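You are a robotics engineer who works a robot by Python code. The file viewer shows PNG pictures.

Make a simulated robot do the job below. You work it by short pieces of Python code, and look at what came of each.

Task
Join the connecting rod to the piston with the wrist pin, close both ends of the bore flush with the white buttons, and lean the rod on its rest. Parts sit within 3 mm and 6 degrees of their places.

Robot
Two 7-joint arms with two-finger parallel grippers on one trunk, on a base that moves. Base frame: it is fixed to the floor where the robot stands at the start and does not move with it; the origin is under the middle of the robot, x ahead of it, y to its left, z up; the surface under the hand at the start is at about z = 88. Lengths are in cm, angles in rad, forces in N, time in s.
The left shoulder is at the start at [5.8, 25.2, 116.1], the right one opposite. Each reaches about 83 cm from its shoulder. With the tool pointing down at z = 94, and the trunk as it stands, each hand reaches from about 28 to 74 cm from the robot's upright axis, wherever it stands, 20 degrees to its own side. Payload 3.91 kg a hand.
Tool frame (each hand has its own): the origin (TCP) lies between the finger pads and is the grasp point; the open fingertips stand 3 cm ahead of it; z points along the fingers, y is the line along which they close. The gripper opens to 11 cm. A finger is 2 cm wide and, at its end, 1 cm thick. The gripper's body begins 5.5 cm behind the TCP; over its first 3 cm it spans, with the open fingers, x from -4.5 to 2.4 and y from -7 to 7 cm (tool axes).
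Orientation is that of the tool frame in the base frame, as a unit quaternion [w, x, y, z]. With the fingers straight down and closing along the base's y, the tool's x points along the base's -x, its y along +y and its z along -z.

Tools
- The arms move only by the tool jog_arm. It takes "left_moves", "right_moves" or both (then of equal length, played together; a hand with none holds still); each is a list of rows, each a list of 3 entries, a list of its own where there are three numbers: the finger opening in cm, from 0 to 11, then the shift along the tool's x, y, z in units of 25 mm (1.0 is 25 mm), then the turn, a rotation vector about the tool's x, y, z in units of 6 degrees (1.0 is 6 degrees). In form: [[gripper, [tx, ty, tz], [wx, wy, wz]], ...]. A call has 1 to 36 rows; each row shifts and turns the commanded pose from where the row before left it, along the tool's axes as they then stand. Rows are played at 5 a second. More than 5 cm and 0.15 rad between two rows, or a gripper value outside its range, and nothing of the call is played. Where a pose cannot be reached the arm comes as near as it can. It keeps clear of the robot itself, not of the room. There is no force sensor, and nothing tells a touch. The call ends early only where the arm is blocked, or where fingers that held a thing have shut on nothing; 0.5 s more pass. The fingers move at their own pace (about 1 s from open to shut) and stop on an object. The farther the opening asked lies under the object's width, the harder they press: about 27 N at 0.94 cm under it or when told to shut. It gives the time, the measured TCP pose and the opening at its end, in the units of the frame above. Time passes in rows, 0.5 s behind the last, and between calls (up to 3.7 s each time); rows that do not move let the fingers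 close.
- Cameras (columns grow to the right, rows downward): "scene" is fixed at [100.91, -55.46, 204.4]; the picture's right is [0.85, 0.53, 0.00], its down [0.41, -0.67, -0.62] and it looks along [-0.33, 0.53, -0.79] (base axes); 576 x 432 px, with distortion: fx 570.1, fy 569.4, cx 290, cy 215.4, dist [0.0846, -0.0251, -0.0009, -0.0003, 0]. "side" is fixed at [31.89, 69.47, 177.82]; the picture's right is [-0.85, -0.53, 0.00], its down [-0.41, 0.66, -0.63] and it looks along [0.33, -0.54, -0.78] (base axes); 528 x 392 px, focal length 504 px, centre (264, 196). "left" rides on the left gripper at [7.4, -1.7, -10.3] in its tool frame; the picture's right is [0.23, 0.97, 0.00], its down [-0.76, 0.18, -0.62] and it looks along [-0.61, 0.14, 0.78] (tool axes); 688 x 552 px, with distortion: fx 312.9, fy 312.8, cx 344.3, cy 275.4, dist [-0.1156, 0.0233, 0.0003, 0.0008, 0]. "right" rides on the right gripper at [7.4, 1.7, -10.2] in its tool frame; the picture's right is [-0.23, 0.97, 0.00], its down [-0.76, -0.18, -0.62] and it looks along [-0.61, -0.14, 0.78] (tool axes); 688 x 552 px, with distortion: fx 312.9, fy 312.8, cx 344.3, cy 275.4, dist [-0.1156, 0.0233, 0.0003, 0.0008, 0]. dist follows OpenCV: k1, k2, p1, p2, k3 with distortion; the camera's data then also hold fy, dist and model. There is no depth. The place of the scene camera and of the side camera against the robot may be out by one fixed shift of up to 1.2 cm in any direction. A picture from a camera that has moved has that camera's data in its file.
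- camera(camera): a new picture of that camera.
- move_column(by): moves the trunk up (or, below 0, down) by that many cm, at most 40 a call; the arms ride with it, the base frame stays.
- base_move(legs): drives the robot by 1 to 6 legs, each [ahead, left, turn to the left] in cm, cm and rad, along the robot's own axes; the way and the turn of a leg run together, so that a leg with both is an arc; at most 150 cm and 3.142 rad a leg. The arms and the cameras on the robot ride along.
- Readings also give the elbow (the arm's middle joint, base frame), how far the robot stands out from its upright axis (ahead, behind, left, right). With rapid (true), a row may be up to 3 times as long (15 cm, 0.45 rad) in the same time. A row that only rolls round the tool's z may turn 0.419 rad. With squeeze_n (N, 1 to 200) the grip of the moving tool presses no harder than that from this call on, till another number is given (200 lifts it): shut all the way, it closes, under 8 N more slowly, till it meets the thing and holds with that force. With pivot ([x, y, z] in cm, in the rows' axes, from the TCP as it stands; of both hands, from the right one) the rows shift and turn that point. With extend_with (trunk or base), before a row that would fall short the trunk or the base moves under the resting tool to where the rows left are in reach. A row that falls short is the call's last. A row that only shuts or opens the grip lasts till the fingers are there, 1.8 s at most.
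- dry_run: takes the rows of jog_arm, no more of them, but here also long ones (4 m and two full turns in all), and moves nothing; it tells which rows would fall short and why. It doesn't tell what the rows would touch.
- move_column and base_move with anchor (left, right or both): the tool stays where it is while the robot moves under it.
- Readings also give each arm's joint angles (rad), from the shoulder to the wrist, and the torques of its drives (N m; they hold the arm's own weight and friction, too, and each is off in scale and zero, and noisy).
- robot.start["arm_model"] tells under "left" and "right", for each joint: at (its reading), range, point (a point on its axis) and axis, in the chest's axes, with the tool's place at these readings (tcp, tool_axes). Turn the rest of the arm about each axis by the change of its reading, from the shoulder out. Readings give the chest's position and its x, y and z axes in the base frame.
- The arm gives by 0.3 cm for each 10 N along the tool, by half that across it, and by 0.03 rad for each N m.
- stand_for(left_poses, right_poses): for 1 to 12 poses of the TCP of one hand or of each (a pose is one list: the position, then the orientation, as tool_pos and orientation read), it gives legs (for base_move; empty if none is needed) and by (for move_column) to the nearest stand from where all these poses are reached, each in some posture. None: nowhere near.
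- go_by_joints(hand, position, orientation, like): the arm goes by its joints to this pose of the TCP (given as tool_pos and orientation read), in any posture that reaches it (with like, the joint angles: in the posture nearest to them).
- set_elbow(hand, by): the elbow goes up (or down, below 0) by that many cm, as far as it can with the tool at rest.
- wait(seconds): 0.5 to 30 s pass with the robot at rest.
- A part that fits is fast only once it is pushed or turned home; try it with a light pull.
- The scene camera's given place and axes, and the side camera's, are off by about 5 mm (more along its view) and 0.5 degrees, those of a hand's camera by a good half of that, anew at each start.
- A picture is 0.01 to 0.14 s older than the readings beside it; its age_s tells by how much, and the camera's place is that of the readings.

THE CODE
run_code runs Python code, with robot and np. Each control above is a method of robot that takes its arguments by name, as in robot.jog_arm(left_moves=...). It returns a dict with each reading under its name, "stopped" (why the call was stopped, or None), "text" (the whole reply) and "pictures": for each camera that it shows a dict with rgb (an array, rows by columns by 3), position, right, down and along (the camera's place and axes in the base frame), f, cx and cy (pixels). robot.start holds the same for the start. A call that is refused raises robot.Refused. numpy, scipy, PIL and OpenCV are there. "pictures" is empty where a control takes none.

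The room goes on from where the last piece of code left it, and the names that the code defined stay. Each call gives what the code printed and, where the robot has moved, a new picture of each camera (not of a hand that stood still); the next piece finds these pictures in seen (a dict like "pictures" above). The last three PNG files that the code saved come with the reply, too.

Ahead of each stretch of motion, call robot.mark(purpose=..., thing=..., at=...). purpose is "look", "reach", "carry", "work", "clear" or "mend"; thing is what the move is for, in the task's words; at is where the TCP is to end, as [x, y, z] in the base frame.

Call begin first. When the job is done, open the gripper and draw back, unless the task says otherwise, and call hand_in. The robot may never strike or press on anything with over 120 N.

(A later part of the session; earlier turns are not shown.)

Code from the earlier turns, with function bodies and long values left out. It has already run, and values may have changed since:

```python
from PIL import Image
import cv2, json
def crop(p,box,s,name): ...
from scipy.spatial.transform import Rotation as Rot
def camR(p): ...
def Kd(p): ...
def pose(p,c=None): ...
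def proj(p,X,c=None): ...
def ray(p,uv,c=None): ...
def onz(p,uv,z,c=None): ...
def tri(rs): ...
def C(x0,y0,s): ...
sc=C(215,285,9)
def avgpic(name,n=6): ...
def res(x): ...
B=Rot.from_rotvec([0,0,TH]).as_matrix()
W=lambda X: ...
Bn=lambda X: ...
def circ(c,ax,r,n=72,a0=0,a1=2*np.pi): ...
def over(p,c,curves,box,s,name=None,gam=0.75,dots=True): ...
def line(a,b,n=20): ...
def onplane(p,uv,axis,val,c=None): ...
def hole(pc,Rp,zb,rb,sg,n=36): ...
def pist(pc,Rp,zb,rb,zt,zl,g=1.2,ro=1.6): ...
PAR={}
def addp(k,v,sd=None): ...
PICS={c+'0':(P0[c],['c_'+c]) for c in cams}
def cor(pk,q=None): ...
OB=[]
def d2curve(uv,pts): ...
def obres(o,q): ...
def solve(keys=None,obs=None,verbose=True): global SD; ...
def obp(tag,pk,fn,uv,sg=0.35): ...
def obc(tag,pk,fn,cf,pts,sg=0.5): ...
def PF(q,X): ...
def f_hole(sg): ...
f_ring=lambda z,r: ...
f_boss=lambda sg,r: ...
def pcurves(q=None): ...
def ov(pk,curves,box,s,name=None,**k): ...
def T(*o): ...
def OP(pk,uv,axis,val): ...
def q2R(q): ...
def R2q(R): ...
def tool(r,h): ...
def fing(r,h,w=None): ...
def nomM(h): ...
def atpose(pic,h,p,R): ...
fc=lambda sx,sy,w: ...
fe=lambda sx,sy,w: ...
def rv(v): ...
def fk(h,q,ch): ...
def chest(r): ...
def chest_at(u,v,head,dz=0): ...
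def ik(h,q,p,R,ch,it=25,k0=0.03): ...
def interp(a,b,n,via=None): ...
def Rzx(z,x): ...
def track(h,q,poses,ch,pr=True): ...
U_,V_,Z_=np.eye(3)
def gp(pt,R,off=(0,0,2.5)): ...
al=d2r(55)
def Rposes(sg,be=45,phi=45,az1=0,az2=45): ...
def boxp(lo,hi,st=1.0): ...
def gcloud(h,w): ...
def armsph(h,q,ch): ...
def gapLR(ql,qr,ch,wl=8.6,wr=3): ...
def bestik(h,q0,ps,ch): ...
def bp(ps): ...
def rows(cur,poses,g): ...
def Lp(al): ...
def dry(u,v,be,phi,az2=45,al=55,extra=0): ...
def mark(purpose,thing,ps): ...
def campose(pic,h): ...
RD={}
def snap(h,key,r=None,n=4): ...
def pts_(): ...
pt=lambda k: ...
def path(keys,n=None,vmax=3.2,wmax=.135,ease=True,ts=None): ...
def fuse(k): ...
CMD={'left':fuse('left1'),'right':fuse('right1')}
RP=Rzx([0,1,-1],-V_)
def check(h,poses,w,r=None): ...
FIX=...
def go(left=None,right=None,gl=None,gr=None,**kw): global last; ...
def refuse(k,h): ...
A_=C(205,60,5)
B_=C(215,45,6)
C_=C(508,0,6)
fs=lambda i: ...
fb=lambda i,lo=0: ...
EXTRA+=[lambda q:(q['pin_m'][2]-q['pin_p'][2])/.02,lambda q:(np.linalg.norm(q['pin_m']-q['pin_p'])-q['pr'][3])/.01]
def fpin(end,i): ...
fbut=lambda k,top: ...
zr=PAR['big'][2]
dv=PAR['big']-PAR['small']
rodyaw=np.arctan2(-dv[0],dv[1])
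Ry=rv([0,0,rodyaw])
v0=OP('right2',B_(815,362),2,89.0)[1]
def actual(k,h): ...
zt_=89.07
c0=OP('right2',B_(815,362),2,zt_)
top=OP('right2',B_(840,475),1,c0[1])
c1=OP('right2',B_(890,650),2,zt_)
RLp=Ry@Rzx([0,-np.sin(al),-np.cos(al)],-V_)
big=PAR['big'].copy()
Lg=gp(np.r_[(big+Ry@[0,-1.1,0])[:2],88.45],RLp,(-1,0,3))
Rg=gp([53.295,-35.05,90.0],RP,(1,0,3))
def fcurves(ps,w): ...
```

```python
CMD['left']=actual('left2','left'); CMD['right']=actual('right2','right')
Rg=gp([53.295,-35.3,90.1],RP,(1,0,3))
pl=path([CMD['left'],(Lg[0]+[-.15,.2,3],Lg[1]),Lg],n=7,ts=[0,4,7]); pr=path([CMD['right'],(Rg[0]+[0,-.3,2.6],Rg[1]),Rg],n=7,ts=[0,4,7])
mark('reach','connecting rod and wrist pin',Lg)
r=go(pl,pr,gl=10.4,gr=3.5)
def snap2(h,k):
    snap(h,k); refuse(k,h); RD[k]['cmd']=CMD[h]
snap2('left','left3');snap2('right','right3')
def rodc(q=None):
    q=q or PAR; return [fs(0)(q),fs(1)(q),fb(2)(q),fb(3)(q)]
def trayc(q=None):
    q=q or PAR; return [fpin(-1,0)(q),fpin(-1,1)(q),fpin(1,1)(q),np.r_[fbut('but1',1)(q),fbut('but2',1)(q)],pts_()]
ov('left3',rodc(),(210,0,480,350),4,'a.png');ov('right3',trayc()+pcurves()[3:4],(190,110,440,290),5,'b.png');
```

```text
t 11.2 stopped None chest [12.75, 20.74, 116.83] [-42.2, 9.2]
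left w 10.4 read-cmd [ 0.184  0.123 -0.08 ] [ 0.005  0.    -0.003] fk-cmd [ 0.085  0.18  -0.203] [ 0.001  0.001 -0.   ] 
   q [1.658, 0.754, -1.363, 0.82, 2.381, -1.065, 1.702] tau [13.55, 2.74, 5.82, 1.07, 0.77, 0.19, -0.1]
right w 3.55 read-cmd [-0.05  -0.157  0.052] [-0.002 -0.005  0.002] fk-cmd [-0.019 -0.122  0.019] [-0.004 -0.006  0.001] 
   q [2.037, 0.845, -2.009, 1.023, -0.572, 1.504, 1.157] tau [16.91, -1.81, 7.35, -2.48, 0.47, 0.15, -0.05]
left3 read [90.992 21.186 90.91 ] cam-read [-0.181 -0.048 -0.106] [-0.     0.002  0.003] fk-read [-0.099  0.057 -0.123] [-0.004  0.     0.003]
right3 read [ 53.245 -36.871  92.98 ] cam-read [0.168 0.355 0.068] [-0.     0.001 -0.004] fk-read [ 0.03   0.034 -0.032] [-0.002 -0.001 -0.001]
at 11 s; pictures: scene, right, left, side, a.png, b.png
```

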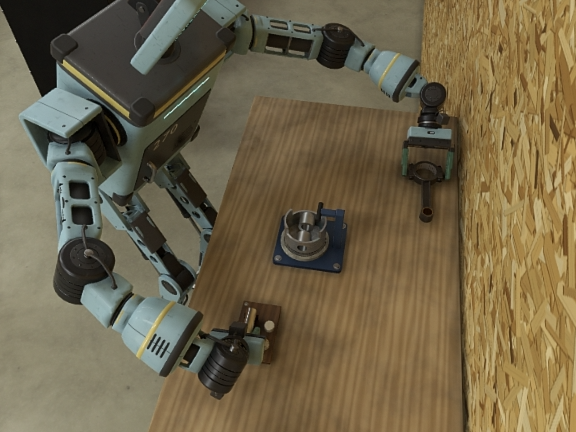

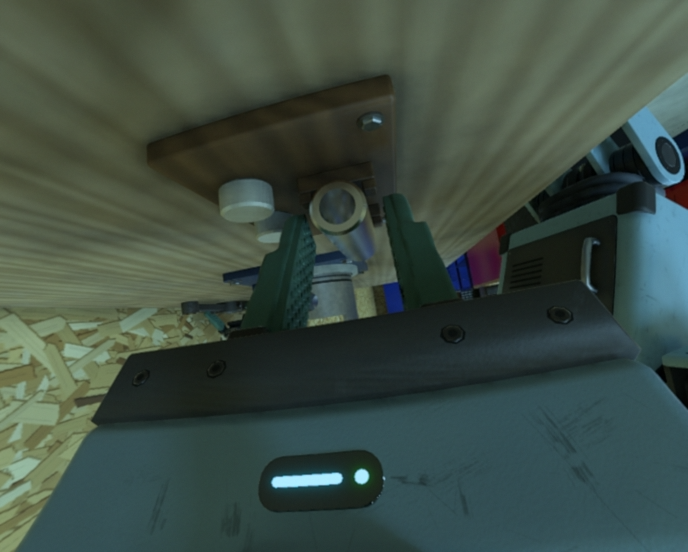

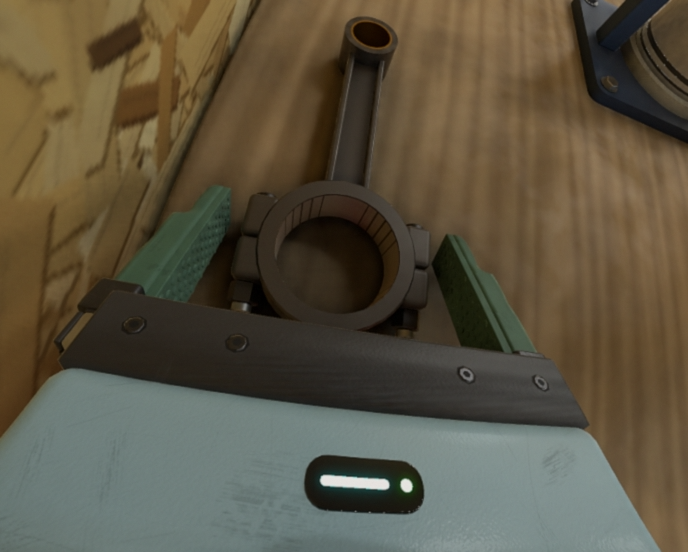

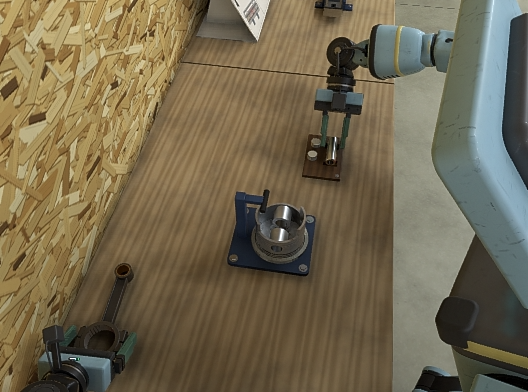

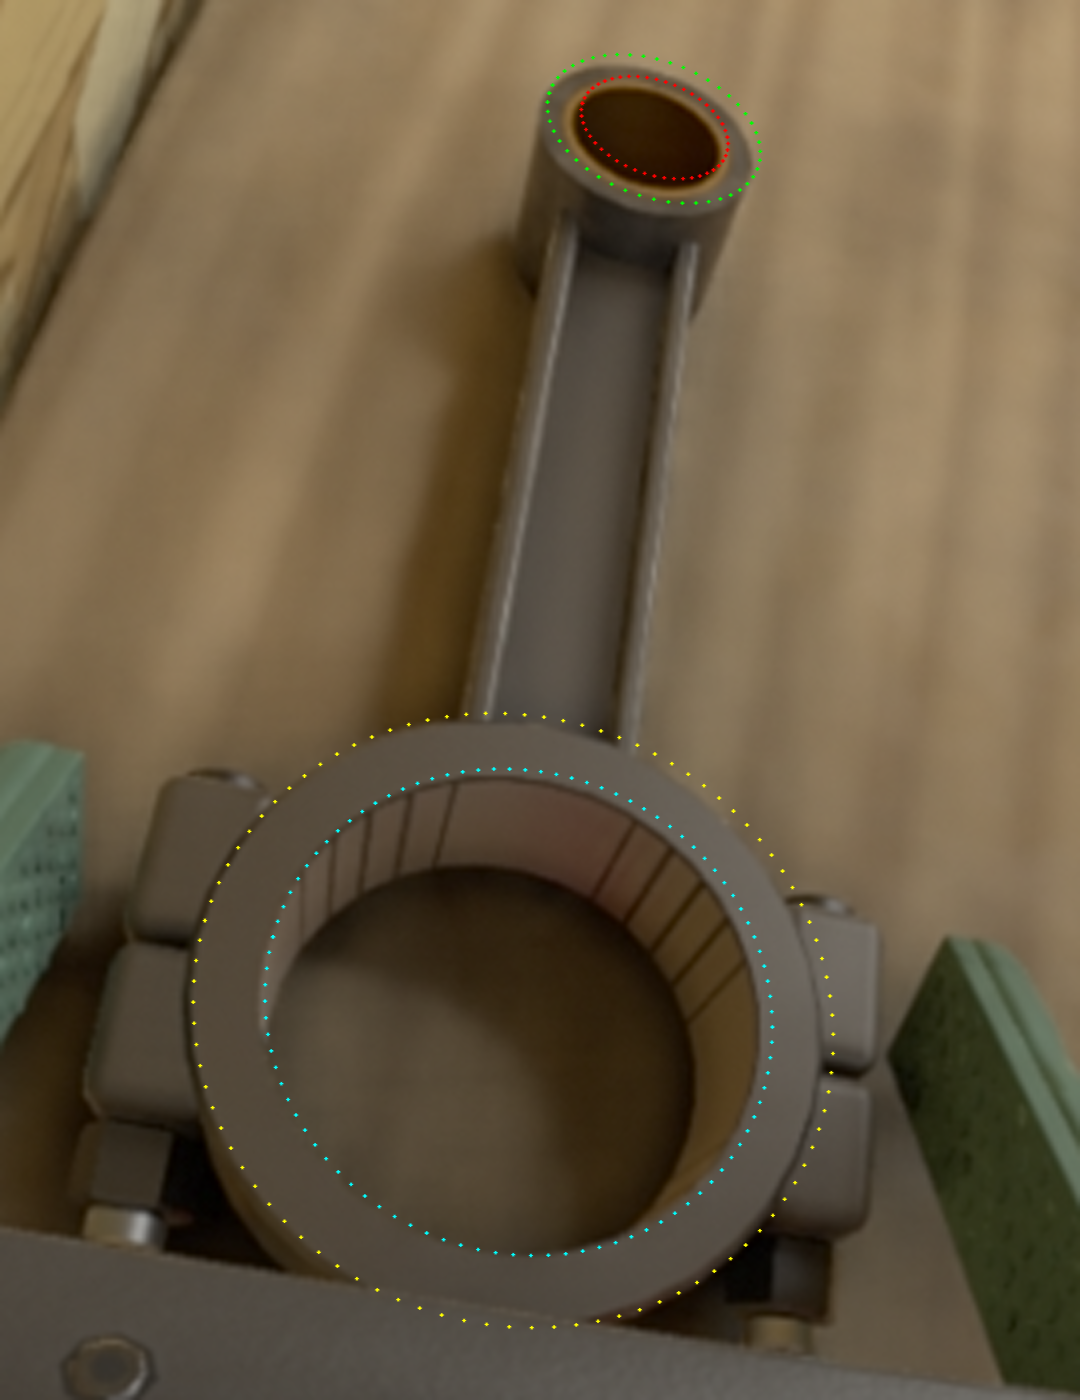

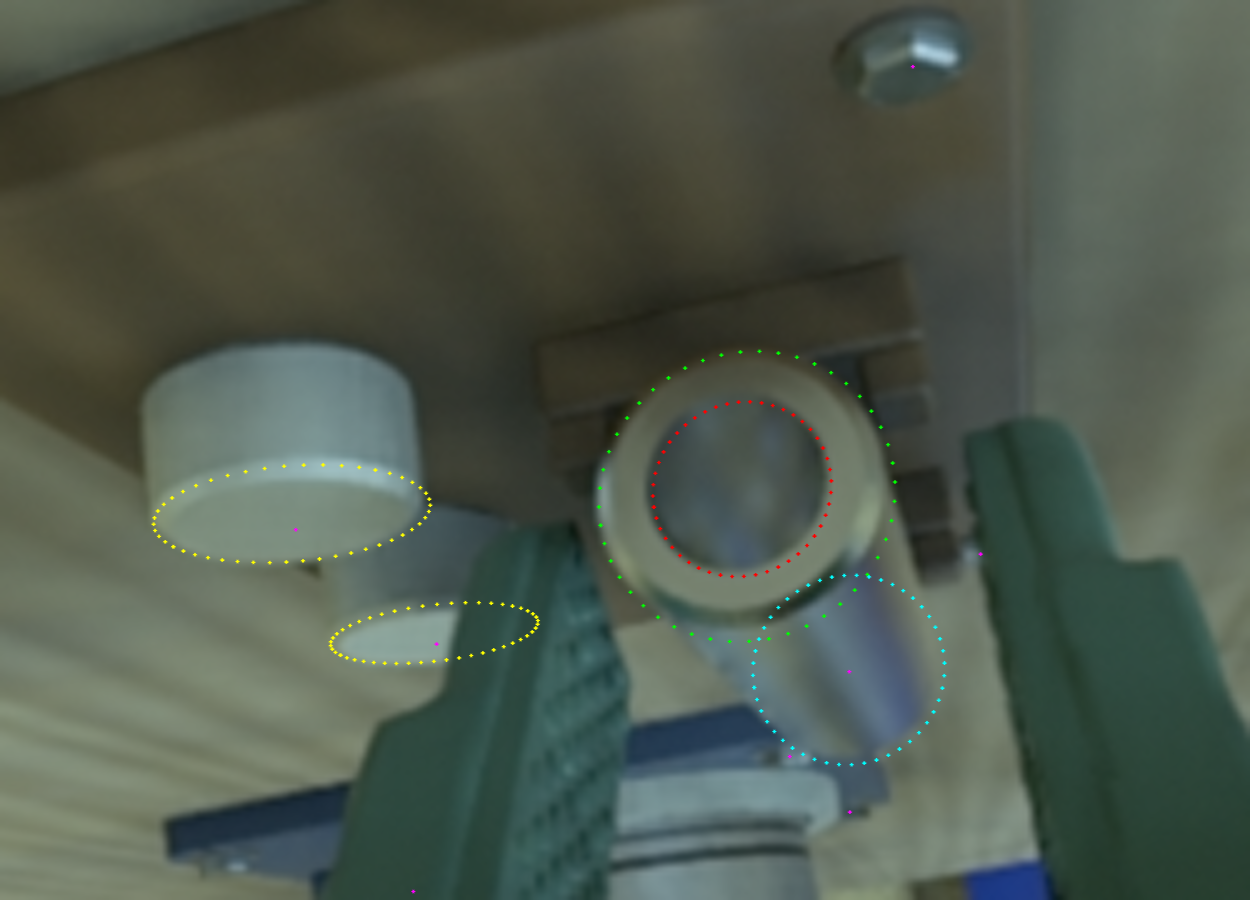

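```python
A_=C(210,0,4);B_=C(190,110,5)
obc('eye','left3',fs(0),A_,[(575,120),(592,93),(630,85),(690,105),(721,150),(702,181),(665,188),(605,168)],.4)
obc('so','left3',fs(1),A_,[(541,112),(565,77),(615,64),(700,89),(752,160),(728,202),(675,214),(590,188)],.5)
obc('bi','left3',fb(2),A_,[(258,1010),(302,875),(372,808),(457,780),(540,783),(636,821),(705,882),(748,962),(758,1060),(720,1165),(630,1238),(520,1257)],.4)
obc('bo','left3',fb(3),A_,[(185,1000),(215,870),(330,765),(440,723),(560,727),(680,776),(790,900),(821,1040),(790,1185),(200,1100)],.4)
obc('bil','left3',fb(2,1),A_,[(300,950),(360,893),(437,869),(520,869),(592,895),(655,955),(688,1025),(692,1120)],.5)
obp('b_fp','left3',pt('b_fp'),(610.5,83.5),1.0)
obc('pi','right3',fpin(-1,0),B_,[(646,490),(675,424),(740,397),(800,420),(826,480),(800,545),(735,573),(672,550)],.4)
obc('po','right3',fpin(-1,1),B_,[(594,500),(612,570),(886,470),(740,638)],.5)
obc('po2','right3',fpin(1,1),B_,[(845,763),(800,752),(900,745)],.6)
obc('b2t','right3',fbut('but2',1),B_,[(147,520),(200,476),(300,458),(380,467),(424,500)],.6)
obc('b2tt','right3',fbut('but2',2),B_,[(190,555),(270,562),(360,548),(300,480)],.6)
obc('b2b','right3',fbut('but2',0),B_,[(142,405),(200,358),(290,340),(370,354),(410,390)],.6)
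obc('b1tt','right3',fbut('but1',2),B_,[(360,660),(420,664)],.6)
obc('b1t','right3',fbut('but1',1),B_,[(331,645)],.6)
obp('t_nm','right3',pt('t_nm'),B_(903,58),.8)
obp('tip','right3T',fc(1,-1,3.54),B_(572,522),.7);obp('tip','right3T',fc(1,1,3.54),B_(963,436),.7)
solve(verbose=['c_left','c_right','n_left3','n_right3','pc','zb','yaw','small','big','rr','pin_p','pin_m','pr','br','but1','but2','ft'])
a=actual('left3','left'); print('left',a[0]-CMD['left'][0],Rot.from_matrix(a[1]@CMD['left'][1].T).as_rotvec(),[a[1].T@(PAR[k]-a[0]) for k in ('small','big')])
a=actual('right3','right'); print('right',a[0]-CMD['right'][0],Rot.from_matrix(a[1]@CMD['right'][1].T).as_rotvec(),[a[1].T@(PAR[k]-a[0]) for k in ('pin_m','pin_p')])
r=go([CMD['left']],[CMD['right']],gl=0,gr=0)
snap2('left','left4');snap2('right','right4')
```

```text
rms 0.7202500111088067
c_left [ 0.178 -0.059 -0.192  0.003 -0.004  0.002] +- [0.018 0.033 0.062 0.001 0.001 0.001]
c_right [-0.125  0.134  0.036  0.006  0.003 -0.008] +- [0.019 0.033 0.062 0.001 0.001 0.001]
n_left3 [ 0.045 -0.027 -0.063 -0.    -0.     0.   ] +- [0.058 0.053 0.058 0.002 0.002 0.001]
n_right3 [0.036 0.008 0.    0.    0.    0.   ] +- [0.05  0.052 0.057 0.002 0.002 0.002]
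pc [61.975 -7.584] +- [0.044 0.049]
zb [93.048] +- [0.066]
yaw [0.006] +- [0.006]
small [91.613  5.813 90.391] +- [0.056 0.078 0.079]
big [90.886 20.313 90.356] +- [0.055 0.06  0.097]
rr [1.165 1.686 2.801 3.568 2.301] +- [0.01  0.013 0.016 0.021 0.034]
pin_p [ 53.298 -29.819  90.952] +- [0.051 0.072 0.061]
pin_m [ 53.295 -37.407  90.956] +- [0.047 0.079 0.061]
pr [0.723 1.202 0.164 7.587] +- [0.006 0.011 0.027 0.071]
br [1.184 1.256 0.116] +- [0.009 0.026 0.013]
but1 [ 57.715 -32.467  90.236] +- [0.052 0.067 0.059]
but2 [ 57.3   -36.88   90.236] +- [0.051 0.064 0.058]
ft [0.977 0.094 3.006] +- [0.008 0.02  0.037]
left [ 0.062  0.105 -0.079] [ 0.003  0.001 -0.   ] [array([ 8.432,  0.023, 12.865]), array([0.039, 0.026, 1.018])]
right [-0.014 -0.02   0.08 ] [-0.003 -0.006  0.   ] [array([ 1.924, -0.002,  0.981]), array([-3.453, -0.006,  6.334])]
t 12.3 stopped None chest [12.75, 20.74, 116.83] [-42.2, 9.2]
left w 8.79 read-cmd [ 0.11   0.099 -0.14 ] [ 0.005  0.    -0.003] fk-cmd [ 0.079  0.054 -0.161] [ 0.     0.    -0.001] 
   q [1.658, 0.752, -1.361, 0.82, 2.379, -1.065, 1.703] tau [13.78, 3.0, 5.6, 1.16, 0.75, 0.17, -0.03]
right w 2.26 read-cmd [-0.05  -0.157  0.062] [-0.002 -0.005  0.002] fk-cmd [-0.012 -0.11   0.032] [-0.003 -0.006  0.   ] 
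   q [2.037, 0.845, -2.009, 1.023, -0.571, 1.504, 1.157] tau [16.19, -1.35, 7.24, -2.32, 0.45, 0.12, -0.11]
left4 read [90.918 21.163 90.85 ] cam-read [-0.05  -0.191  0.015] [-0.001  0.     0.001] fk-read [-0.031 -0.045 -0.022] [-0.004 -0.     0.001]
right4 read [ 53.245 -36.871  92.99 ] cam-read [0.168 0.356 0.064] [ 0.     0.001 -0.004] fk-read [ 0.038  0.047 -0.03 ] [-0.001 -0.001 -0.002]
at 12 s; pictures: scene, right, left, side
```

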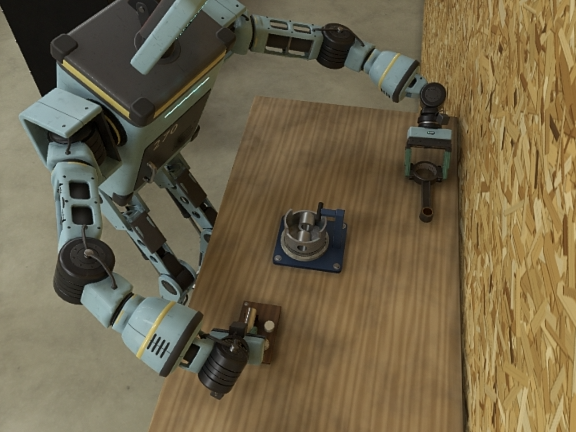

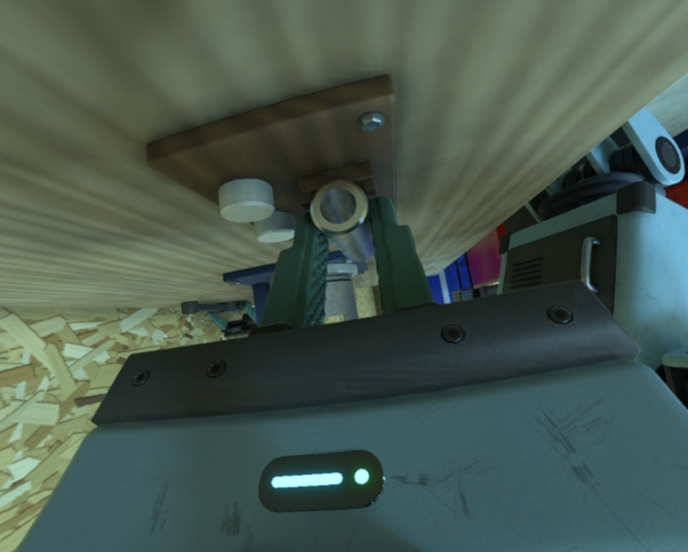

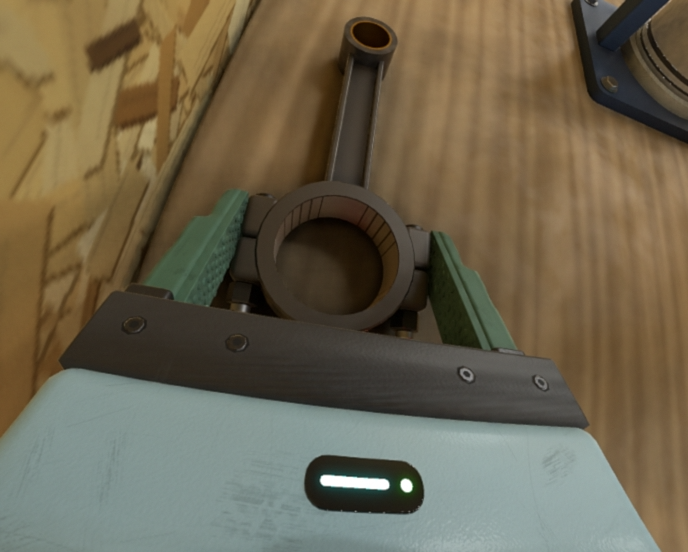

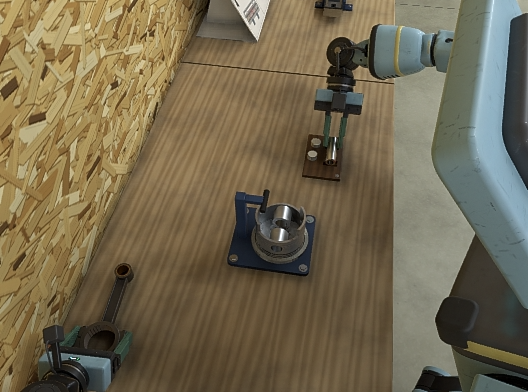

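```python
a=actual('left3','left'); el=PAR['big']-PAR['small']; el[2]=0; el/=np.linalg.norm(el)
Rrod=np.stack([np.cross(Z_,el),Z_,el],1)   # x width, y face normal, z small->big
ROD=(a[1].T@(PAR['small']-Z_*1.16-a[0]),a[1].T@Rrod)
a=actual('right3','right'); ax=PAR['pin_p']-PAR['pin_m']; ax/=np.linalg.norm(ax)
PIN=(a[1].T@(PAR['pin_p']-a[0]),a[1].T@np.stack([np.cross(ax,Z_),ax,np.cross(np.cross(ax,Z_),ax)],1))
def hold(OBJ,p,R=np.eye(3)):
    Rt=Rot.from_matrix(R@OBJ[1].T).as_matrix(); return np.array(p,float)-Rt@OBJ[0],Rt
def objp(OBJ,ps): return ps[0]+ps[1]@OBJ[0],ps[1]@OBJ[1]
rodcloud=np.vstack([circ([0,y,0],V_,1.69,24) for y in(-1.15,1.15)]+[circ([0,y,14.5],V_,3.57,36) for y in(-1.15,1.15)]+[boxp([-1.15,-.7,1],[1.15,.7,11.5],.5),boxp([-4.4,-.9,12.5],[4.4,.9,18],1)])
pc=PAR['pc'].copy(); zb=PAR['zb'][0]; Ryaw=rv([0,0,PAR['yaw'][0]])
Lab=hold(ROD,[pc[0]-.2,pc[1],zb+5.0],Ryaw)
l0=CMD['left']; w=Rot.from_matrix(Lab[1]@l0[1].T).as_rotvec()
if w[2]>0: w=w*(1-2*np.pi/np.linalg.norm(w))
print(w,np.linalg.norm(w),Lab[0])
lk=[l0,(l0[0]+[-.5,0,3],l0[1]),(np.array([86,19,103.]),rv(w*.17)@l0[1]),(np.array([77,14,112.5]),rv(w*.48)@l0[1]),(np.array([66,5,116.]),rv(w*.8)@l0[1]),(Lab[0]+[-.3,3,2],rv(w*.98)@l0[1]),Lab]
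pl=path(lk,n=34,ts=[0,2.5,8,16,24,30,33])
print(max(Rot.from_matrix(b[1]@a_[1].T).magnitude() for a_,b in zip([l0]+pl,pl)))
for ps in pl[::2]+pl[-1:]:
    o=objp(ROD,ps); c=rodcloud@o[1].T+o[0]; print(np.round(o[0],1),round(FIX.query(c)[0].min(),1),round(c[:,2].min(),1))
check('left',pl,8.8)
r0=CMD['right']; Rw=hold(PIN,[pc[0]-.4,-16.1,91.3],Ryaw)
pr=path([r0,(r0[0]+[0,0,1.6],r0[1]),(r0[0]+[3.5,4,2.2],r0[1]),(Rw[0]+[-.6,-3,.9],Rw[1]),Rw],n=14,ts=[0,3,7,11,14]); pr=[r0]*(len(pl)-len(pr))+pr
check('right',pr,2.3)
print(robot.dry_run(left_moves=rows(l0,pl,0),right_moves=rows(r0,pr,0))['text'])
```

```text
[ 0.065 -2.246 -2.239] 3.171838205860858 [ 61.737  -5.905 113.421]
0.13198074869715506
[91.5  5.7 89.8] 22.7 88.6
[91.2  5.7 92. ] 22.3 90.8
[89.1  5.4 95.1] 20.3 93.7
[85.3  4.7 98.4] 16.7 96.8
[ 81.    4.3 100.8] 13.3 99.1
[ 77.    4.3 102.6] 11.0 100.7
[ 73.2   4.4 103.9] 9.7 101.9
[ 69.8   4.6 104.6] 8.7 102.6
[ 66.9   4.7 104.4] 7.8 102.4
[ 64.2   4.4 104. ] 7.3 102.0
[ 62.    3.7 103.4] 7.2 101.4
[ 60.6   2.7 102.6] 6.9 100.8
[ 60.3   1.3 101.7] 5.3 99.9
[ 60.3  -0.7 100.9] 3.8 99.1
[ 60.5  -3.1 100.3] 2.3 98.6
[61.1 -5.4 99.8] 1.7 98.1
[61.6 -7.2 98.4] 1.7 96.7
[61.8 -7.6 98. ] 1.6 96.4
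left umax 97.0 zmin 88.9 jmarg 0.53 fixture 8.1 [ 2.01  0.36 -1.2   1.72  1.53 -1.34  0.18]
right umax 67.4 zmin 90.1 jmarg 0.40 fixture 7.6 [ 1.84  0.65 -1.59  1.13 -0.84  1.39  1.53]
every row is in reach
at 12 s; pictures: scene, side
```

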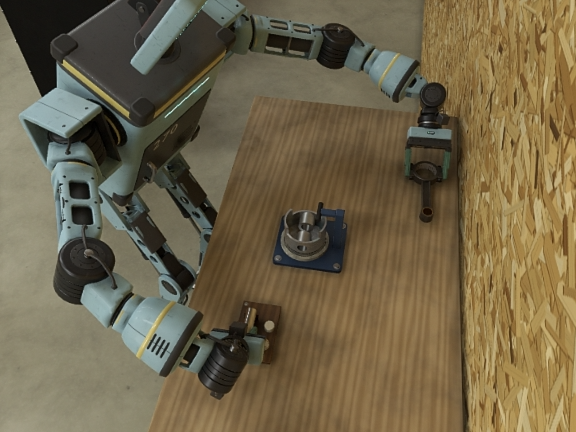

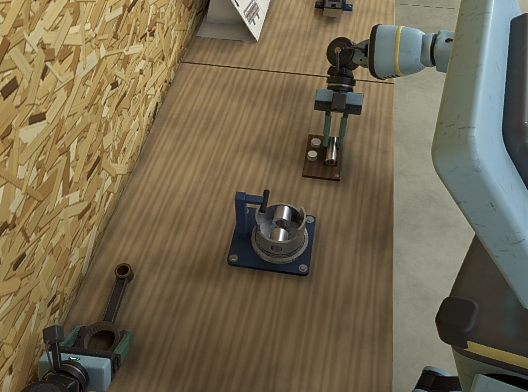

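```python
mark('carry','connecting rod',Lab)
r=go(pl[:4],None,gl=0)
snap2('left','left5')
def rodcurves(ps,OBJ=None):
    p,R=objp(OBJ or ROD,ps); rr=PAR['rr']; L=14.518; t=1.16
    return [c@R.T+p for c in [circ([0,t,0],V_,rr[0],30),circ([0,t,0],V_,rr[1],36),circ([0,t,L],V_,rr[2],60),circ([0,t,L],V_,rr[3],60),circ([0,-t,0],V_,rr[1],36),circ([0,-t,0],V_,rr[0],30)]]
I0=(np.zeros(3),np.eye(3))
a=ov('left4T',rodcurves(I0)[:4],(240,0,440,340),3);b=ov('left5T',rodcurves(I0)[:4],(240,0,440,340),3)
Image.fromarray(np.hstack([a,b])).save('a.png')
```

```text
t 13.6 stopped None chest [12.77, 20.77, 116.87] [-42.2, 9.2]
left w 8.79 read-cmd [ 0.042  0.131 -0.209] [-0.001  0.002  0.003] fk-cmd [ 0.076  0.129 -0.229] [-0.002  0.002  0.001] 
   q [1.728, 0.826, -1.4, 0.96, 2.375, -1.047, 1.775] tau [16.24, 2.29, 8.69, 1.13, 1.76, 0.62, 0.01]
right w 2.26 read-cmd [-0.009 -0.162  0.062] [-0.002 -0.005  0.002] fk-cmd [ 0.022 -0.118 -0.075] [-0.004 -0.005  0.   ] 
   q [2.033, 0.843, -2.009, 1.019, -0.571, 1.504, 1.155] tau [15.99, -1.46, 7.48, -2.53, 0.56, 0.22, -0.13]
left5 read [90.041 21.128 94.89 ] cam-read [ 0.066 -0.076 -0.064] [0.002 0.002 0.001] fk-read [ 0.035 -0.001 -0.02 ] [-0.001  0.001 -0.002]
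at 14 s; pictures: scene, left, side, a.png
```

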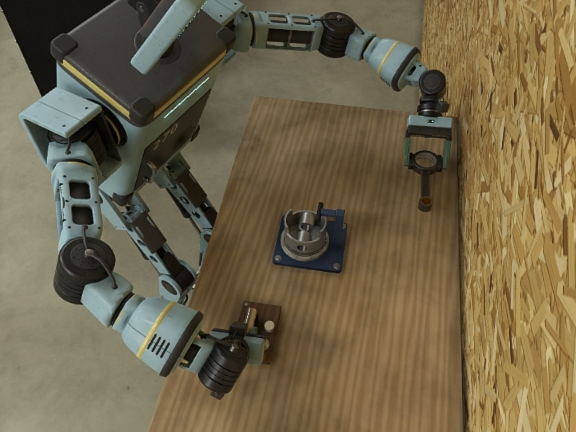

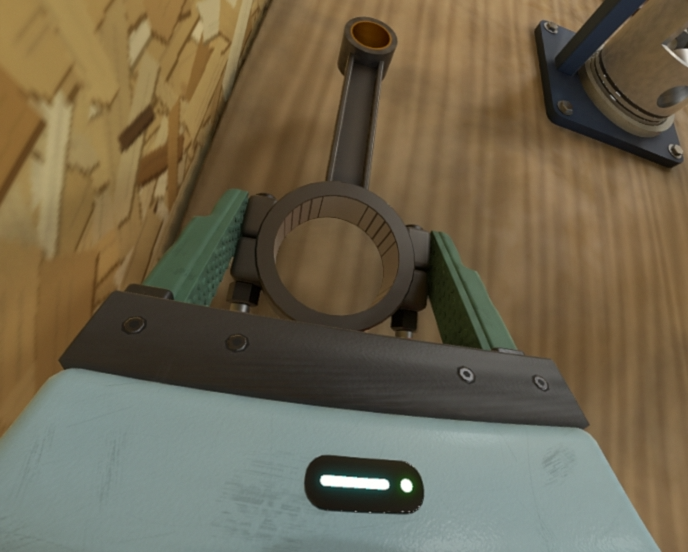

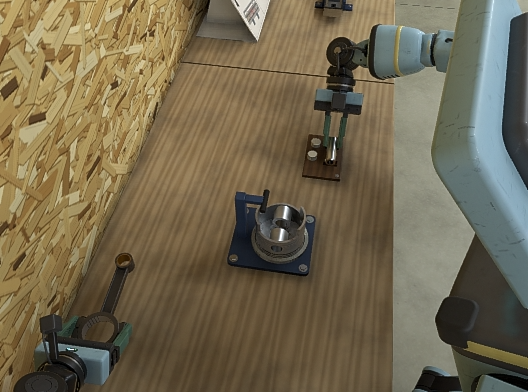

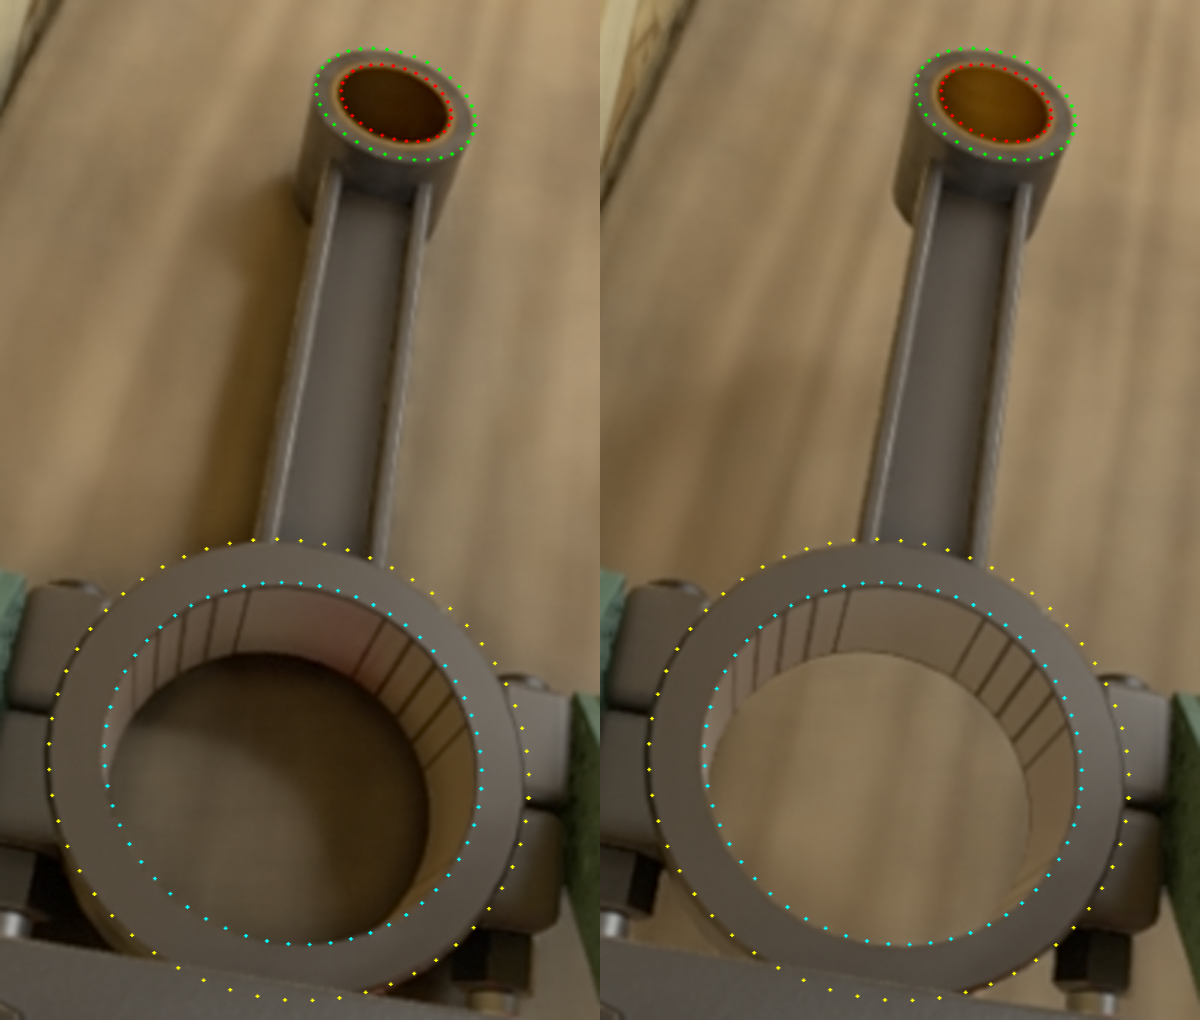

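```python
mark('carry','connecting rod and wrist pin',Lab)
r=go(pl[4:],pr[4:],gl=0,gr=0)
snap2('left','left6');snap2('right','right6');snap('scene','scene6');snap('side','side6')
ps=RD['left6']['pose']
ov('left6',pcurves()+[pts_()],(290,0,470,130),6,'a.png')
ov('right6',pcurves()[:2]+pcurves()[3:4]+[pts_()],(200,170,450,340),5,'b.png')
ov('scene6',pcurves()[4:]+rodcurves(ps)[4:],(270,185,340,265),12,'c.png');
```

```text
t 20.1 stopped None chest [12.79, 20.74, 116.83] [-42.2, 9.2]
left w 8.79 read-cmd [ 0.073  0.108 -0.181] [0.001 0.004 0.002] fk-cmd [ 0.108  0.151 -0.263] [0.001 0.001 0.003] 
   q [2.114, 0.4, -1.337, 1.723, 1.616, -1.225, 0.185] tau [14.65, 0.45, 9.85, -1.32, -0.26, 1.48, 0.03]
right w 2.26 read-cmd [ 0.099 -0.124  0.067] [-0.003 -0.007  0.004] fk-cmd [ 0.086 -0.131 -0.139] [-0.003 -0.008  0.003] 
   q [2.042, 0.614, -1.984, 1.127, -0.541, 1.276, 1.375] tau [18.86, -0.85, 8.2, -2.72, 0.77, 0.09, -0.13]
left6 read [ 61.809  -5.796 113.24 ] cam-read [-0.071 -0.169  0.049] [-0.003  0.001  0.005] fk-read [ 0.035  0.043 -0.082] [ 0.    -0.003  0.001]
right6 read [ 61.705 -23.14   93.42 ] cam-read [0.017 0.062 0.041] [ 0.002  0.002 -0.002] fk-read [-0.013 -0.007 -0.206] [ 0.    -0.    -0.001]
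at 20 s; pictures: scene, right, left, side, a.png, b.png, c.png
```

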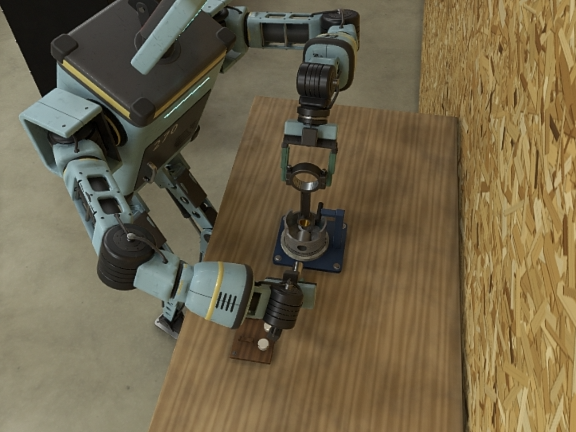

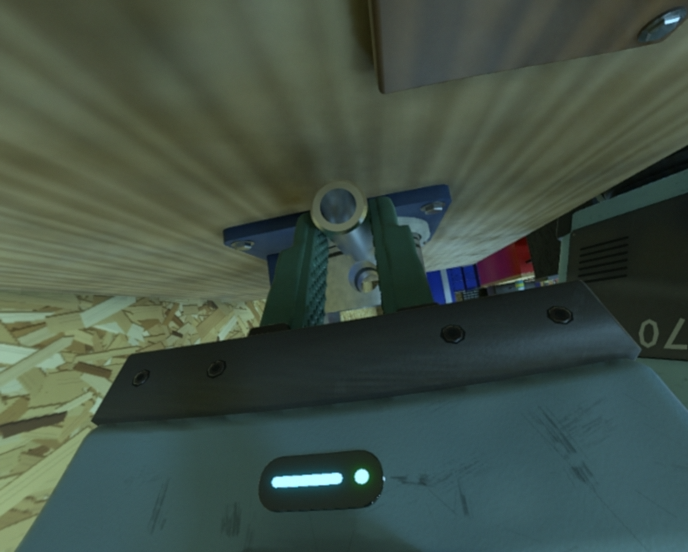

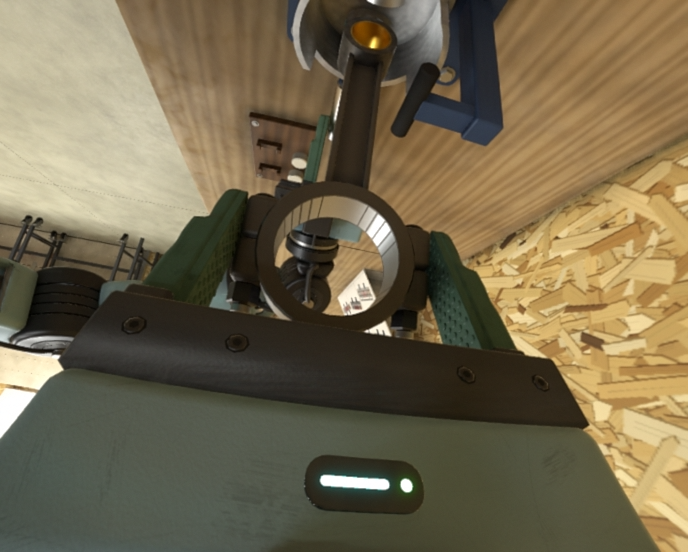

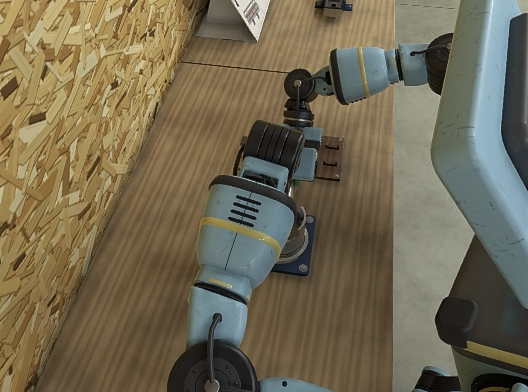

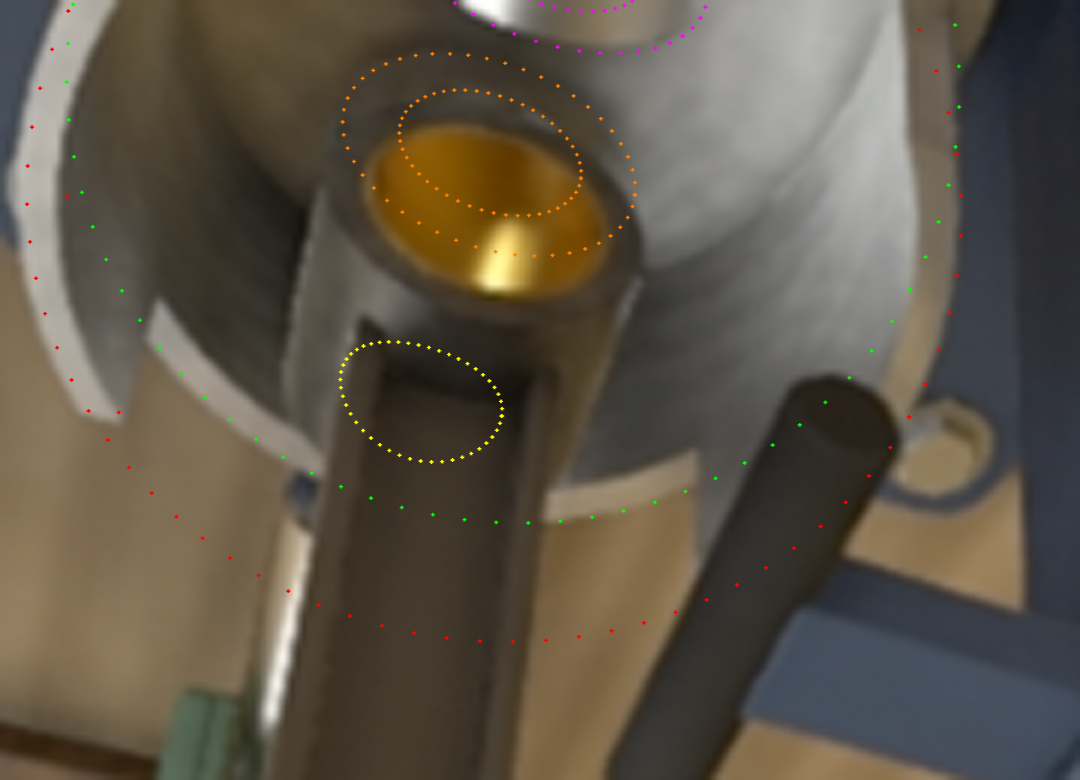

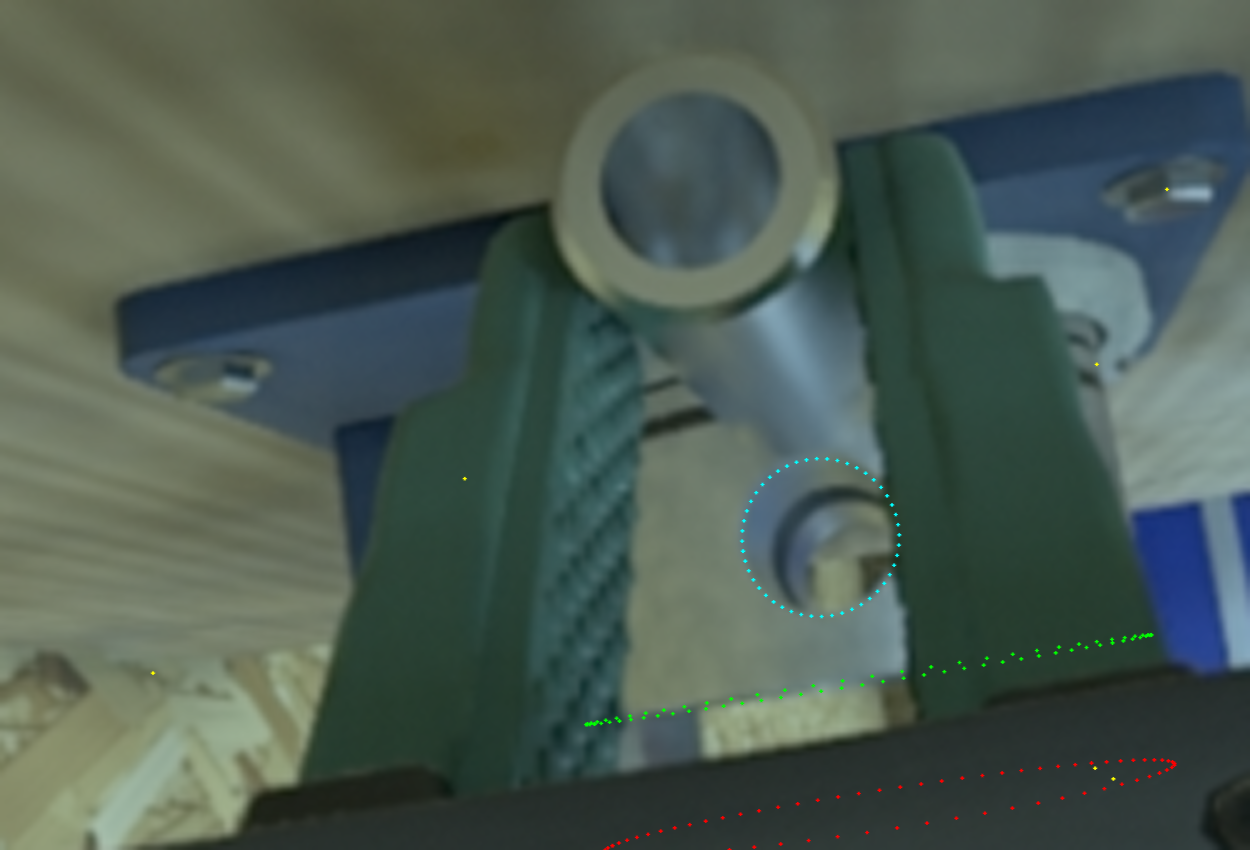

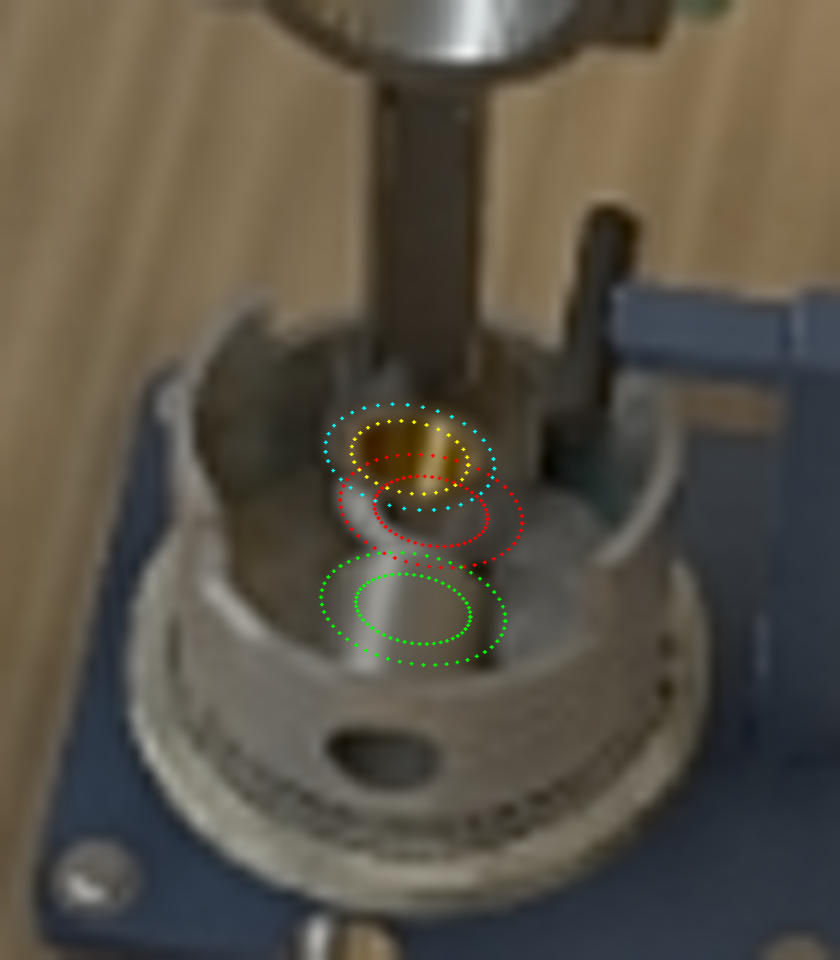

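```python
from scipy.ndimage import map_coordinates,gaussian_filter1d
def edges(pk,curve,w=2.5,thr=3.0,sel=None,shift=(0,0),gam=1.0,q=None):
    img=255*(np.clip(PICS[pk][0]['rgb'],0,255)/255)**gam; uv=proj(PICS[pk][0],W(curve),cor(pk,q))+shift
    t=np.gradient(uv,axis=0); t/=np.linalg.norm(t,axis=1)[:,None]+1e-9; nn=np.stack([-t[:,1],t[:,0]],1); s=np.arange(-w-1,w+1.01,.1); out=[]
    for i in range(len(uv)):
        if sel is not None and not sel(uv[i]): continue
        if not(2<uv[i,0]<img.shape[1]-2 and 2<uv[i,1]<img.shape[0]-2): continue
        pr_=0
        for o in(-.6,0,.6):
            xy=uv[i]+np.outer(s,nn[i])+o*t[i]-.5
            pr_=pr_+np.stack([map_coordinates(img[...,c],[xy[:,1],xy[:,0]],order=1) for c in range(3)],1)/3
        g=np.linalg.norm(gaussian_filter1d(pr_,5,axis=0,order=1),axis=1)*10; g=g[10:-10]; j=g.argmax()
        if 0<j<len(g)-1 and g[j]>thr: out.append(uv[i]+nn[i]*s[10+j])
    return np.array(out).reshape(-1,2)
def show(pk,box,s,curves=(),pts=(),name=None,gam=.75,stretch=False):
    p=dict(PICS[pk][0])
    if stretch:
        sub=p['rgb'][box[1]:box[3],box[0]:box[2]]; lo,hi=np.percentile(sub,1),np.percentile(sub,99.5); p['rgb']=(p['rgb']-lo)/(hi-lo)*255
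    a=over(p,cor(pk),curves,box,s,None,gam=gam)
    for P_ in pts:
        for q in (np.array(P_).reshape(-1,2)-box[:2])*s: cv2.drawMarker(a,(int(q[0]),int(q[1])),(255,255,255),cv2.MARKER_CROSS,5,1)
    if name: Image.fromarray(a).save(name)
    return a
show('right6',(340,250,390,302),18,name='a.png',stretch=True,gam=1)
show('scene6',(275,155,340,240),12,rodcurves(ps)[4:],name='b.png',stretch=True)
show('left6',(285,0,485,150),6,name='c.png',gam=.55);
```

```text
at 20 s; pictures: a.png, b.png, c.png
```

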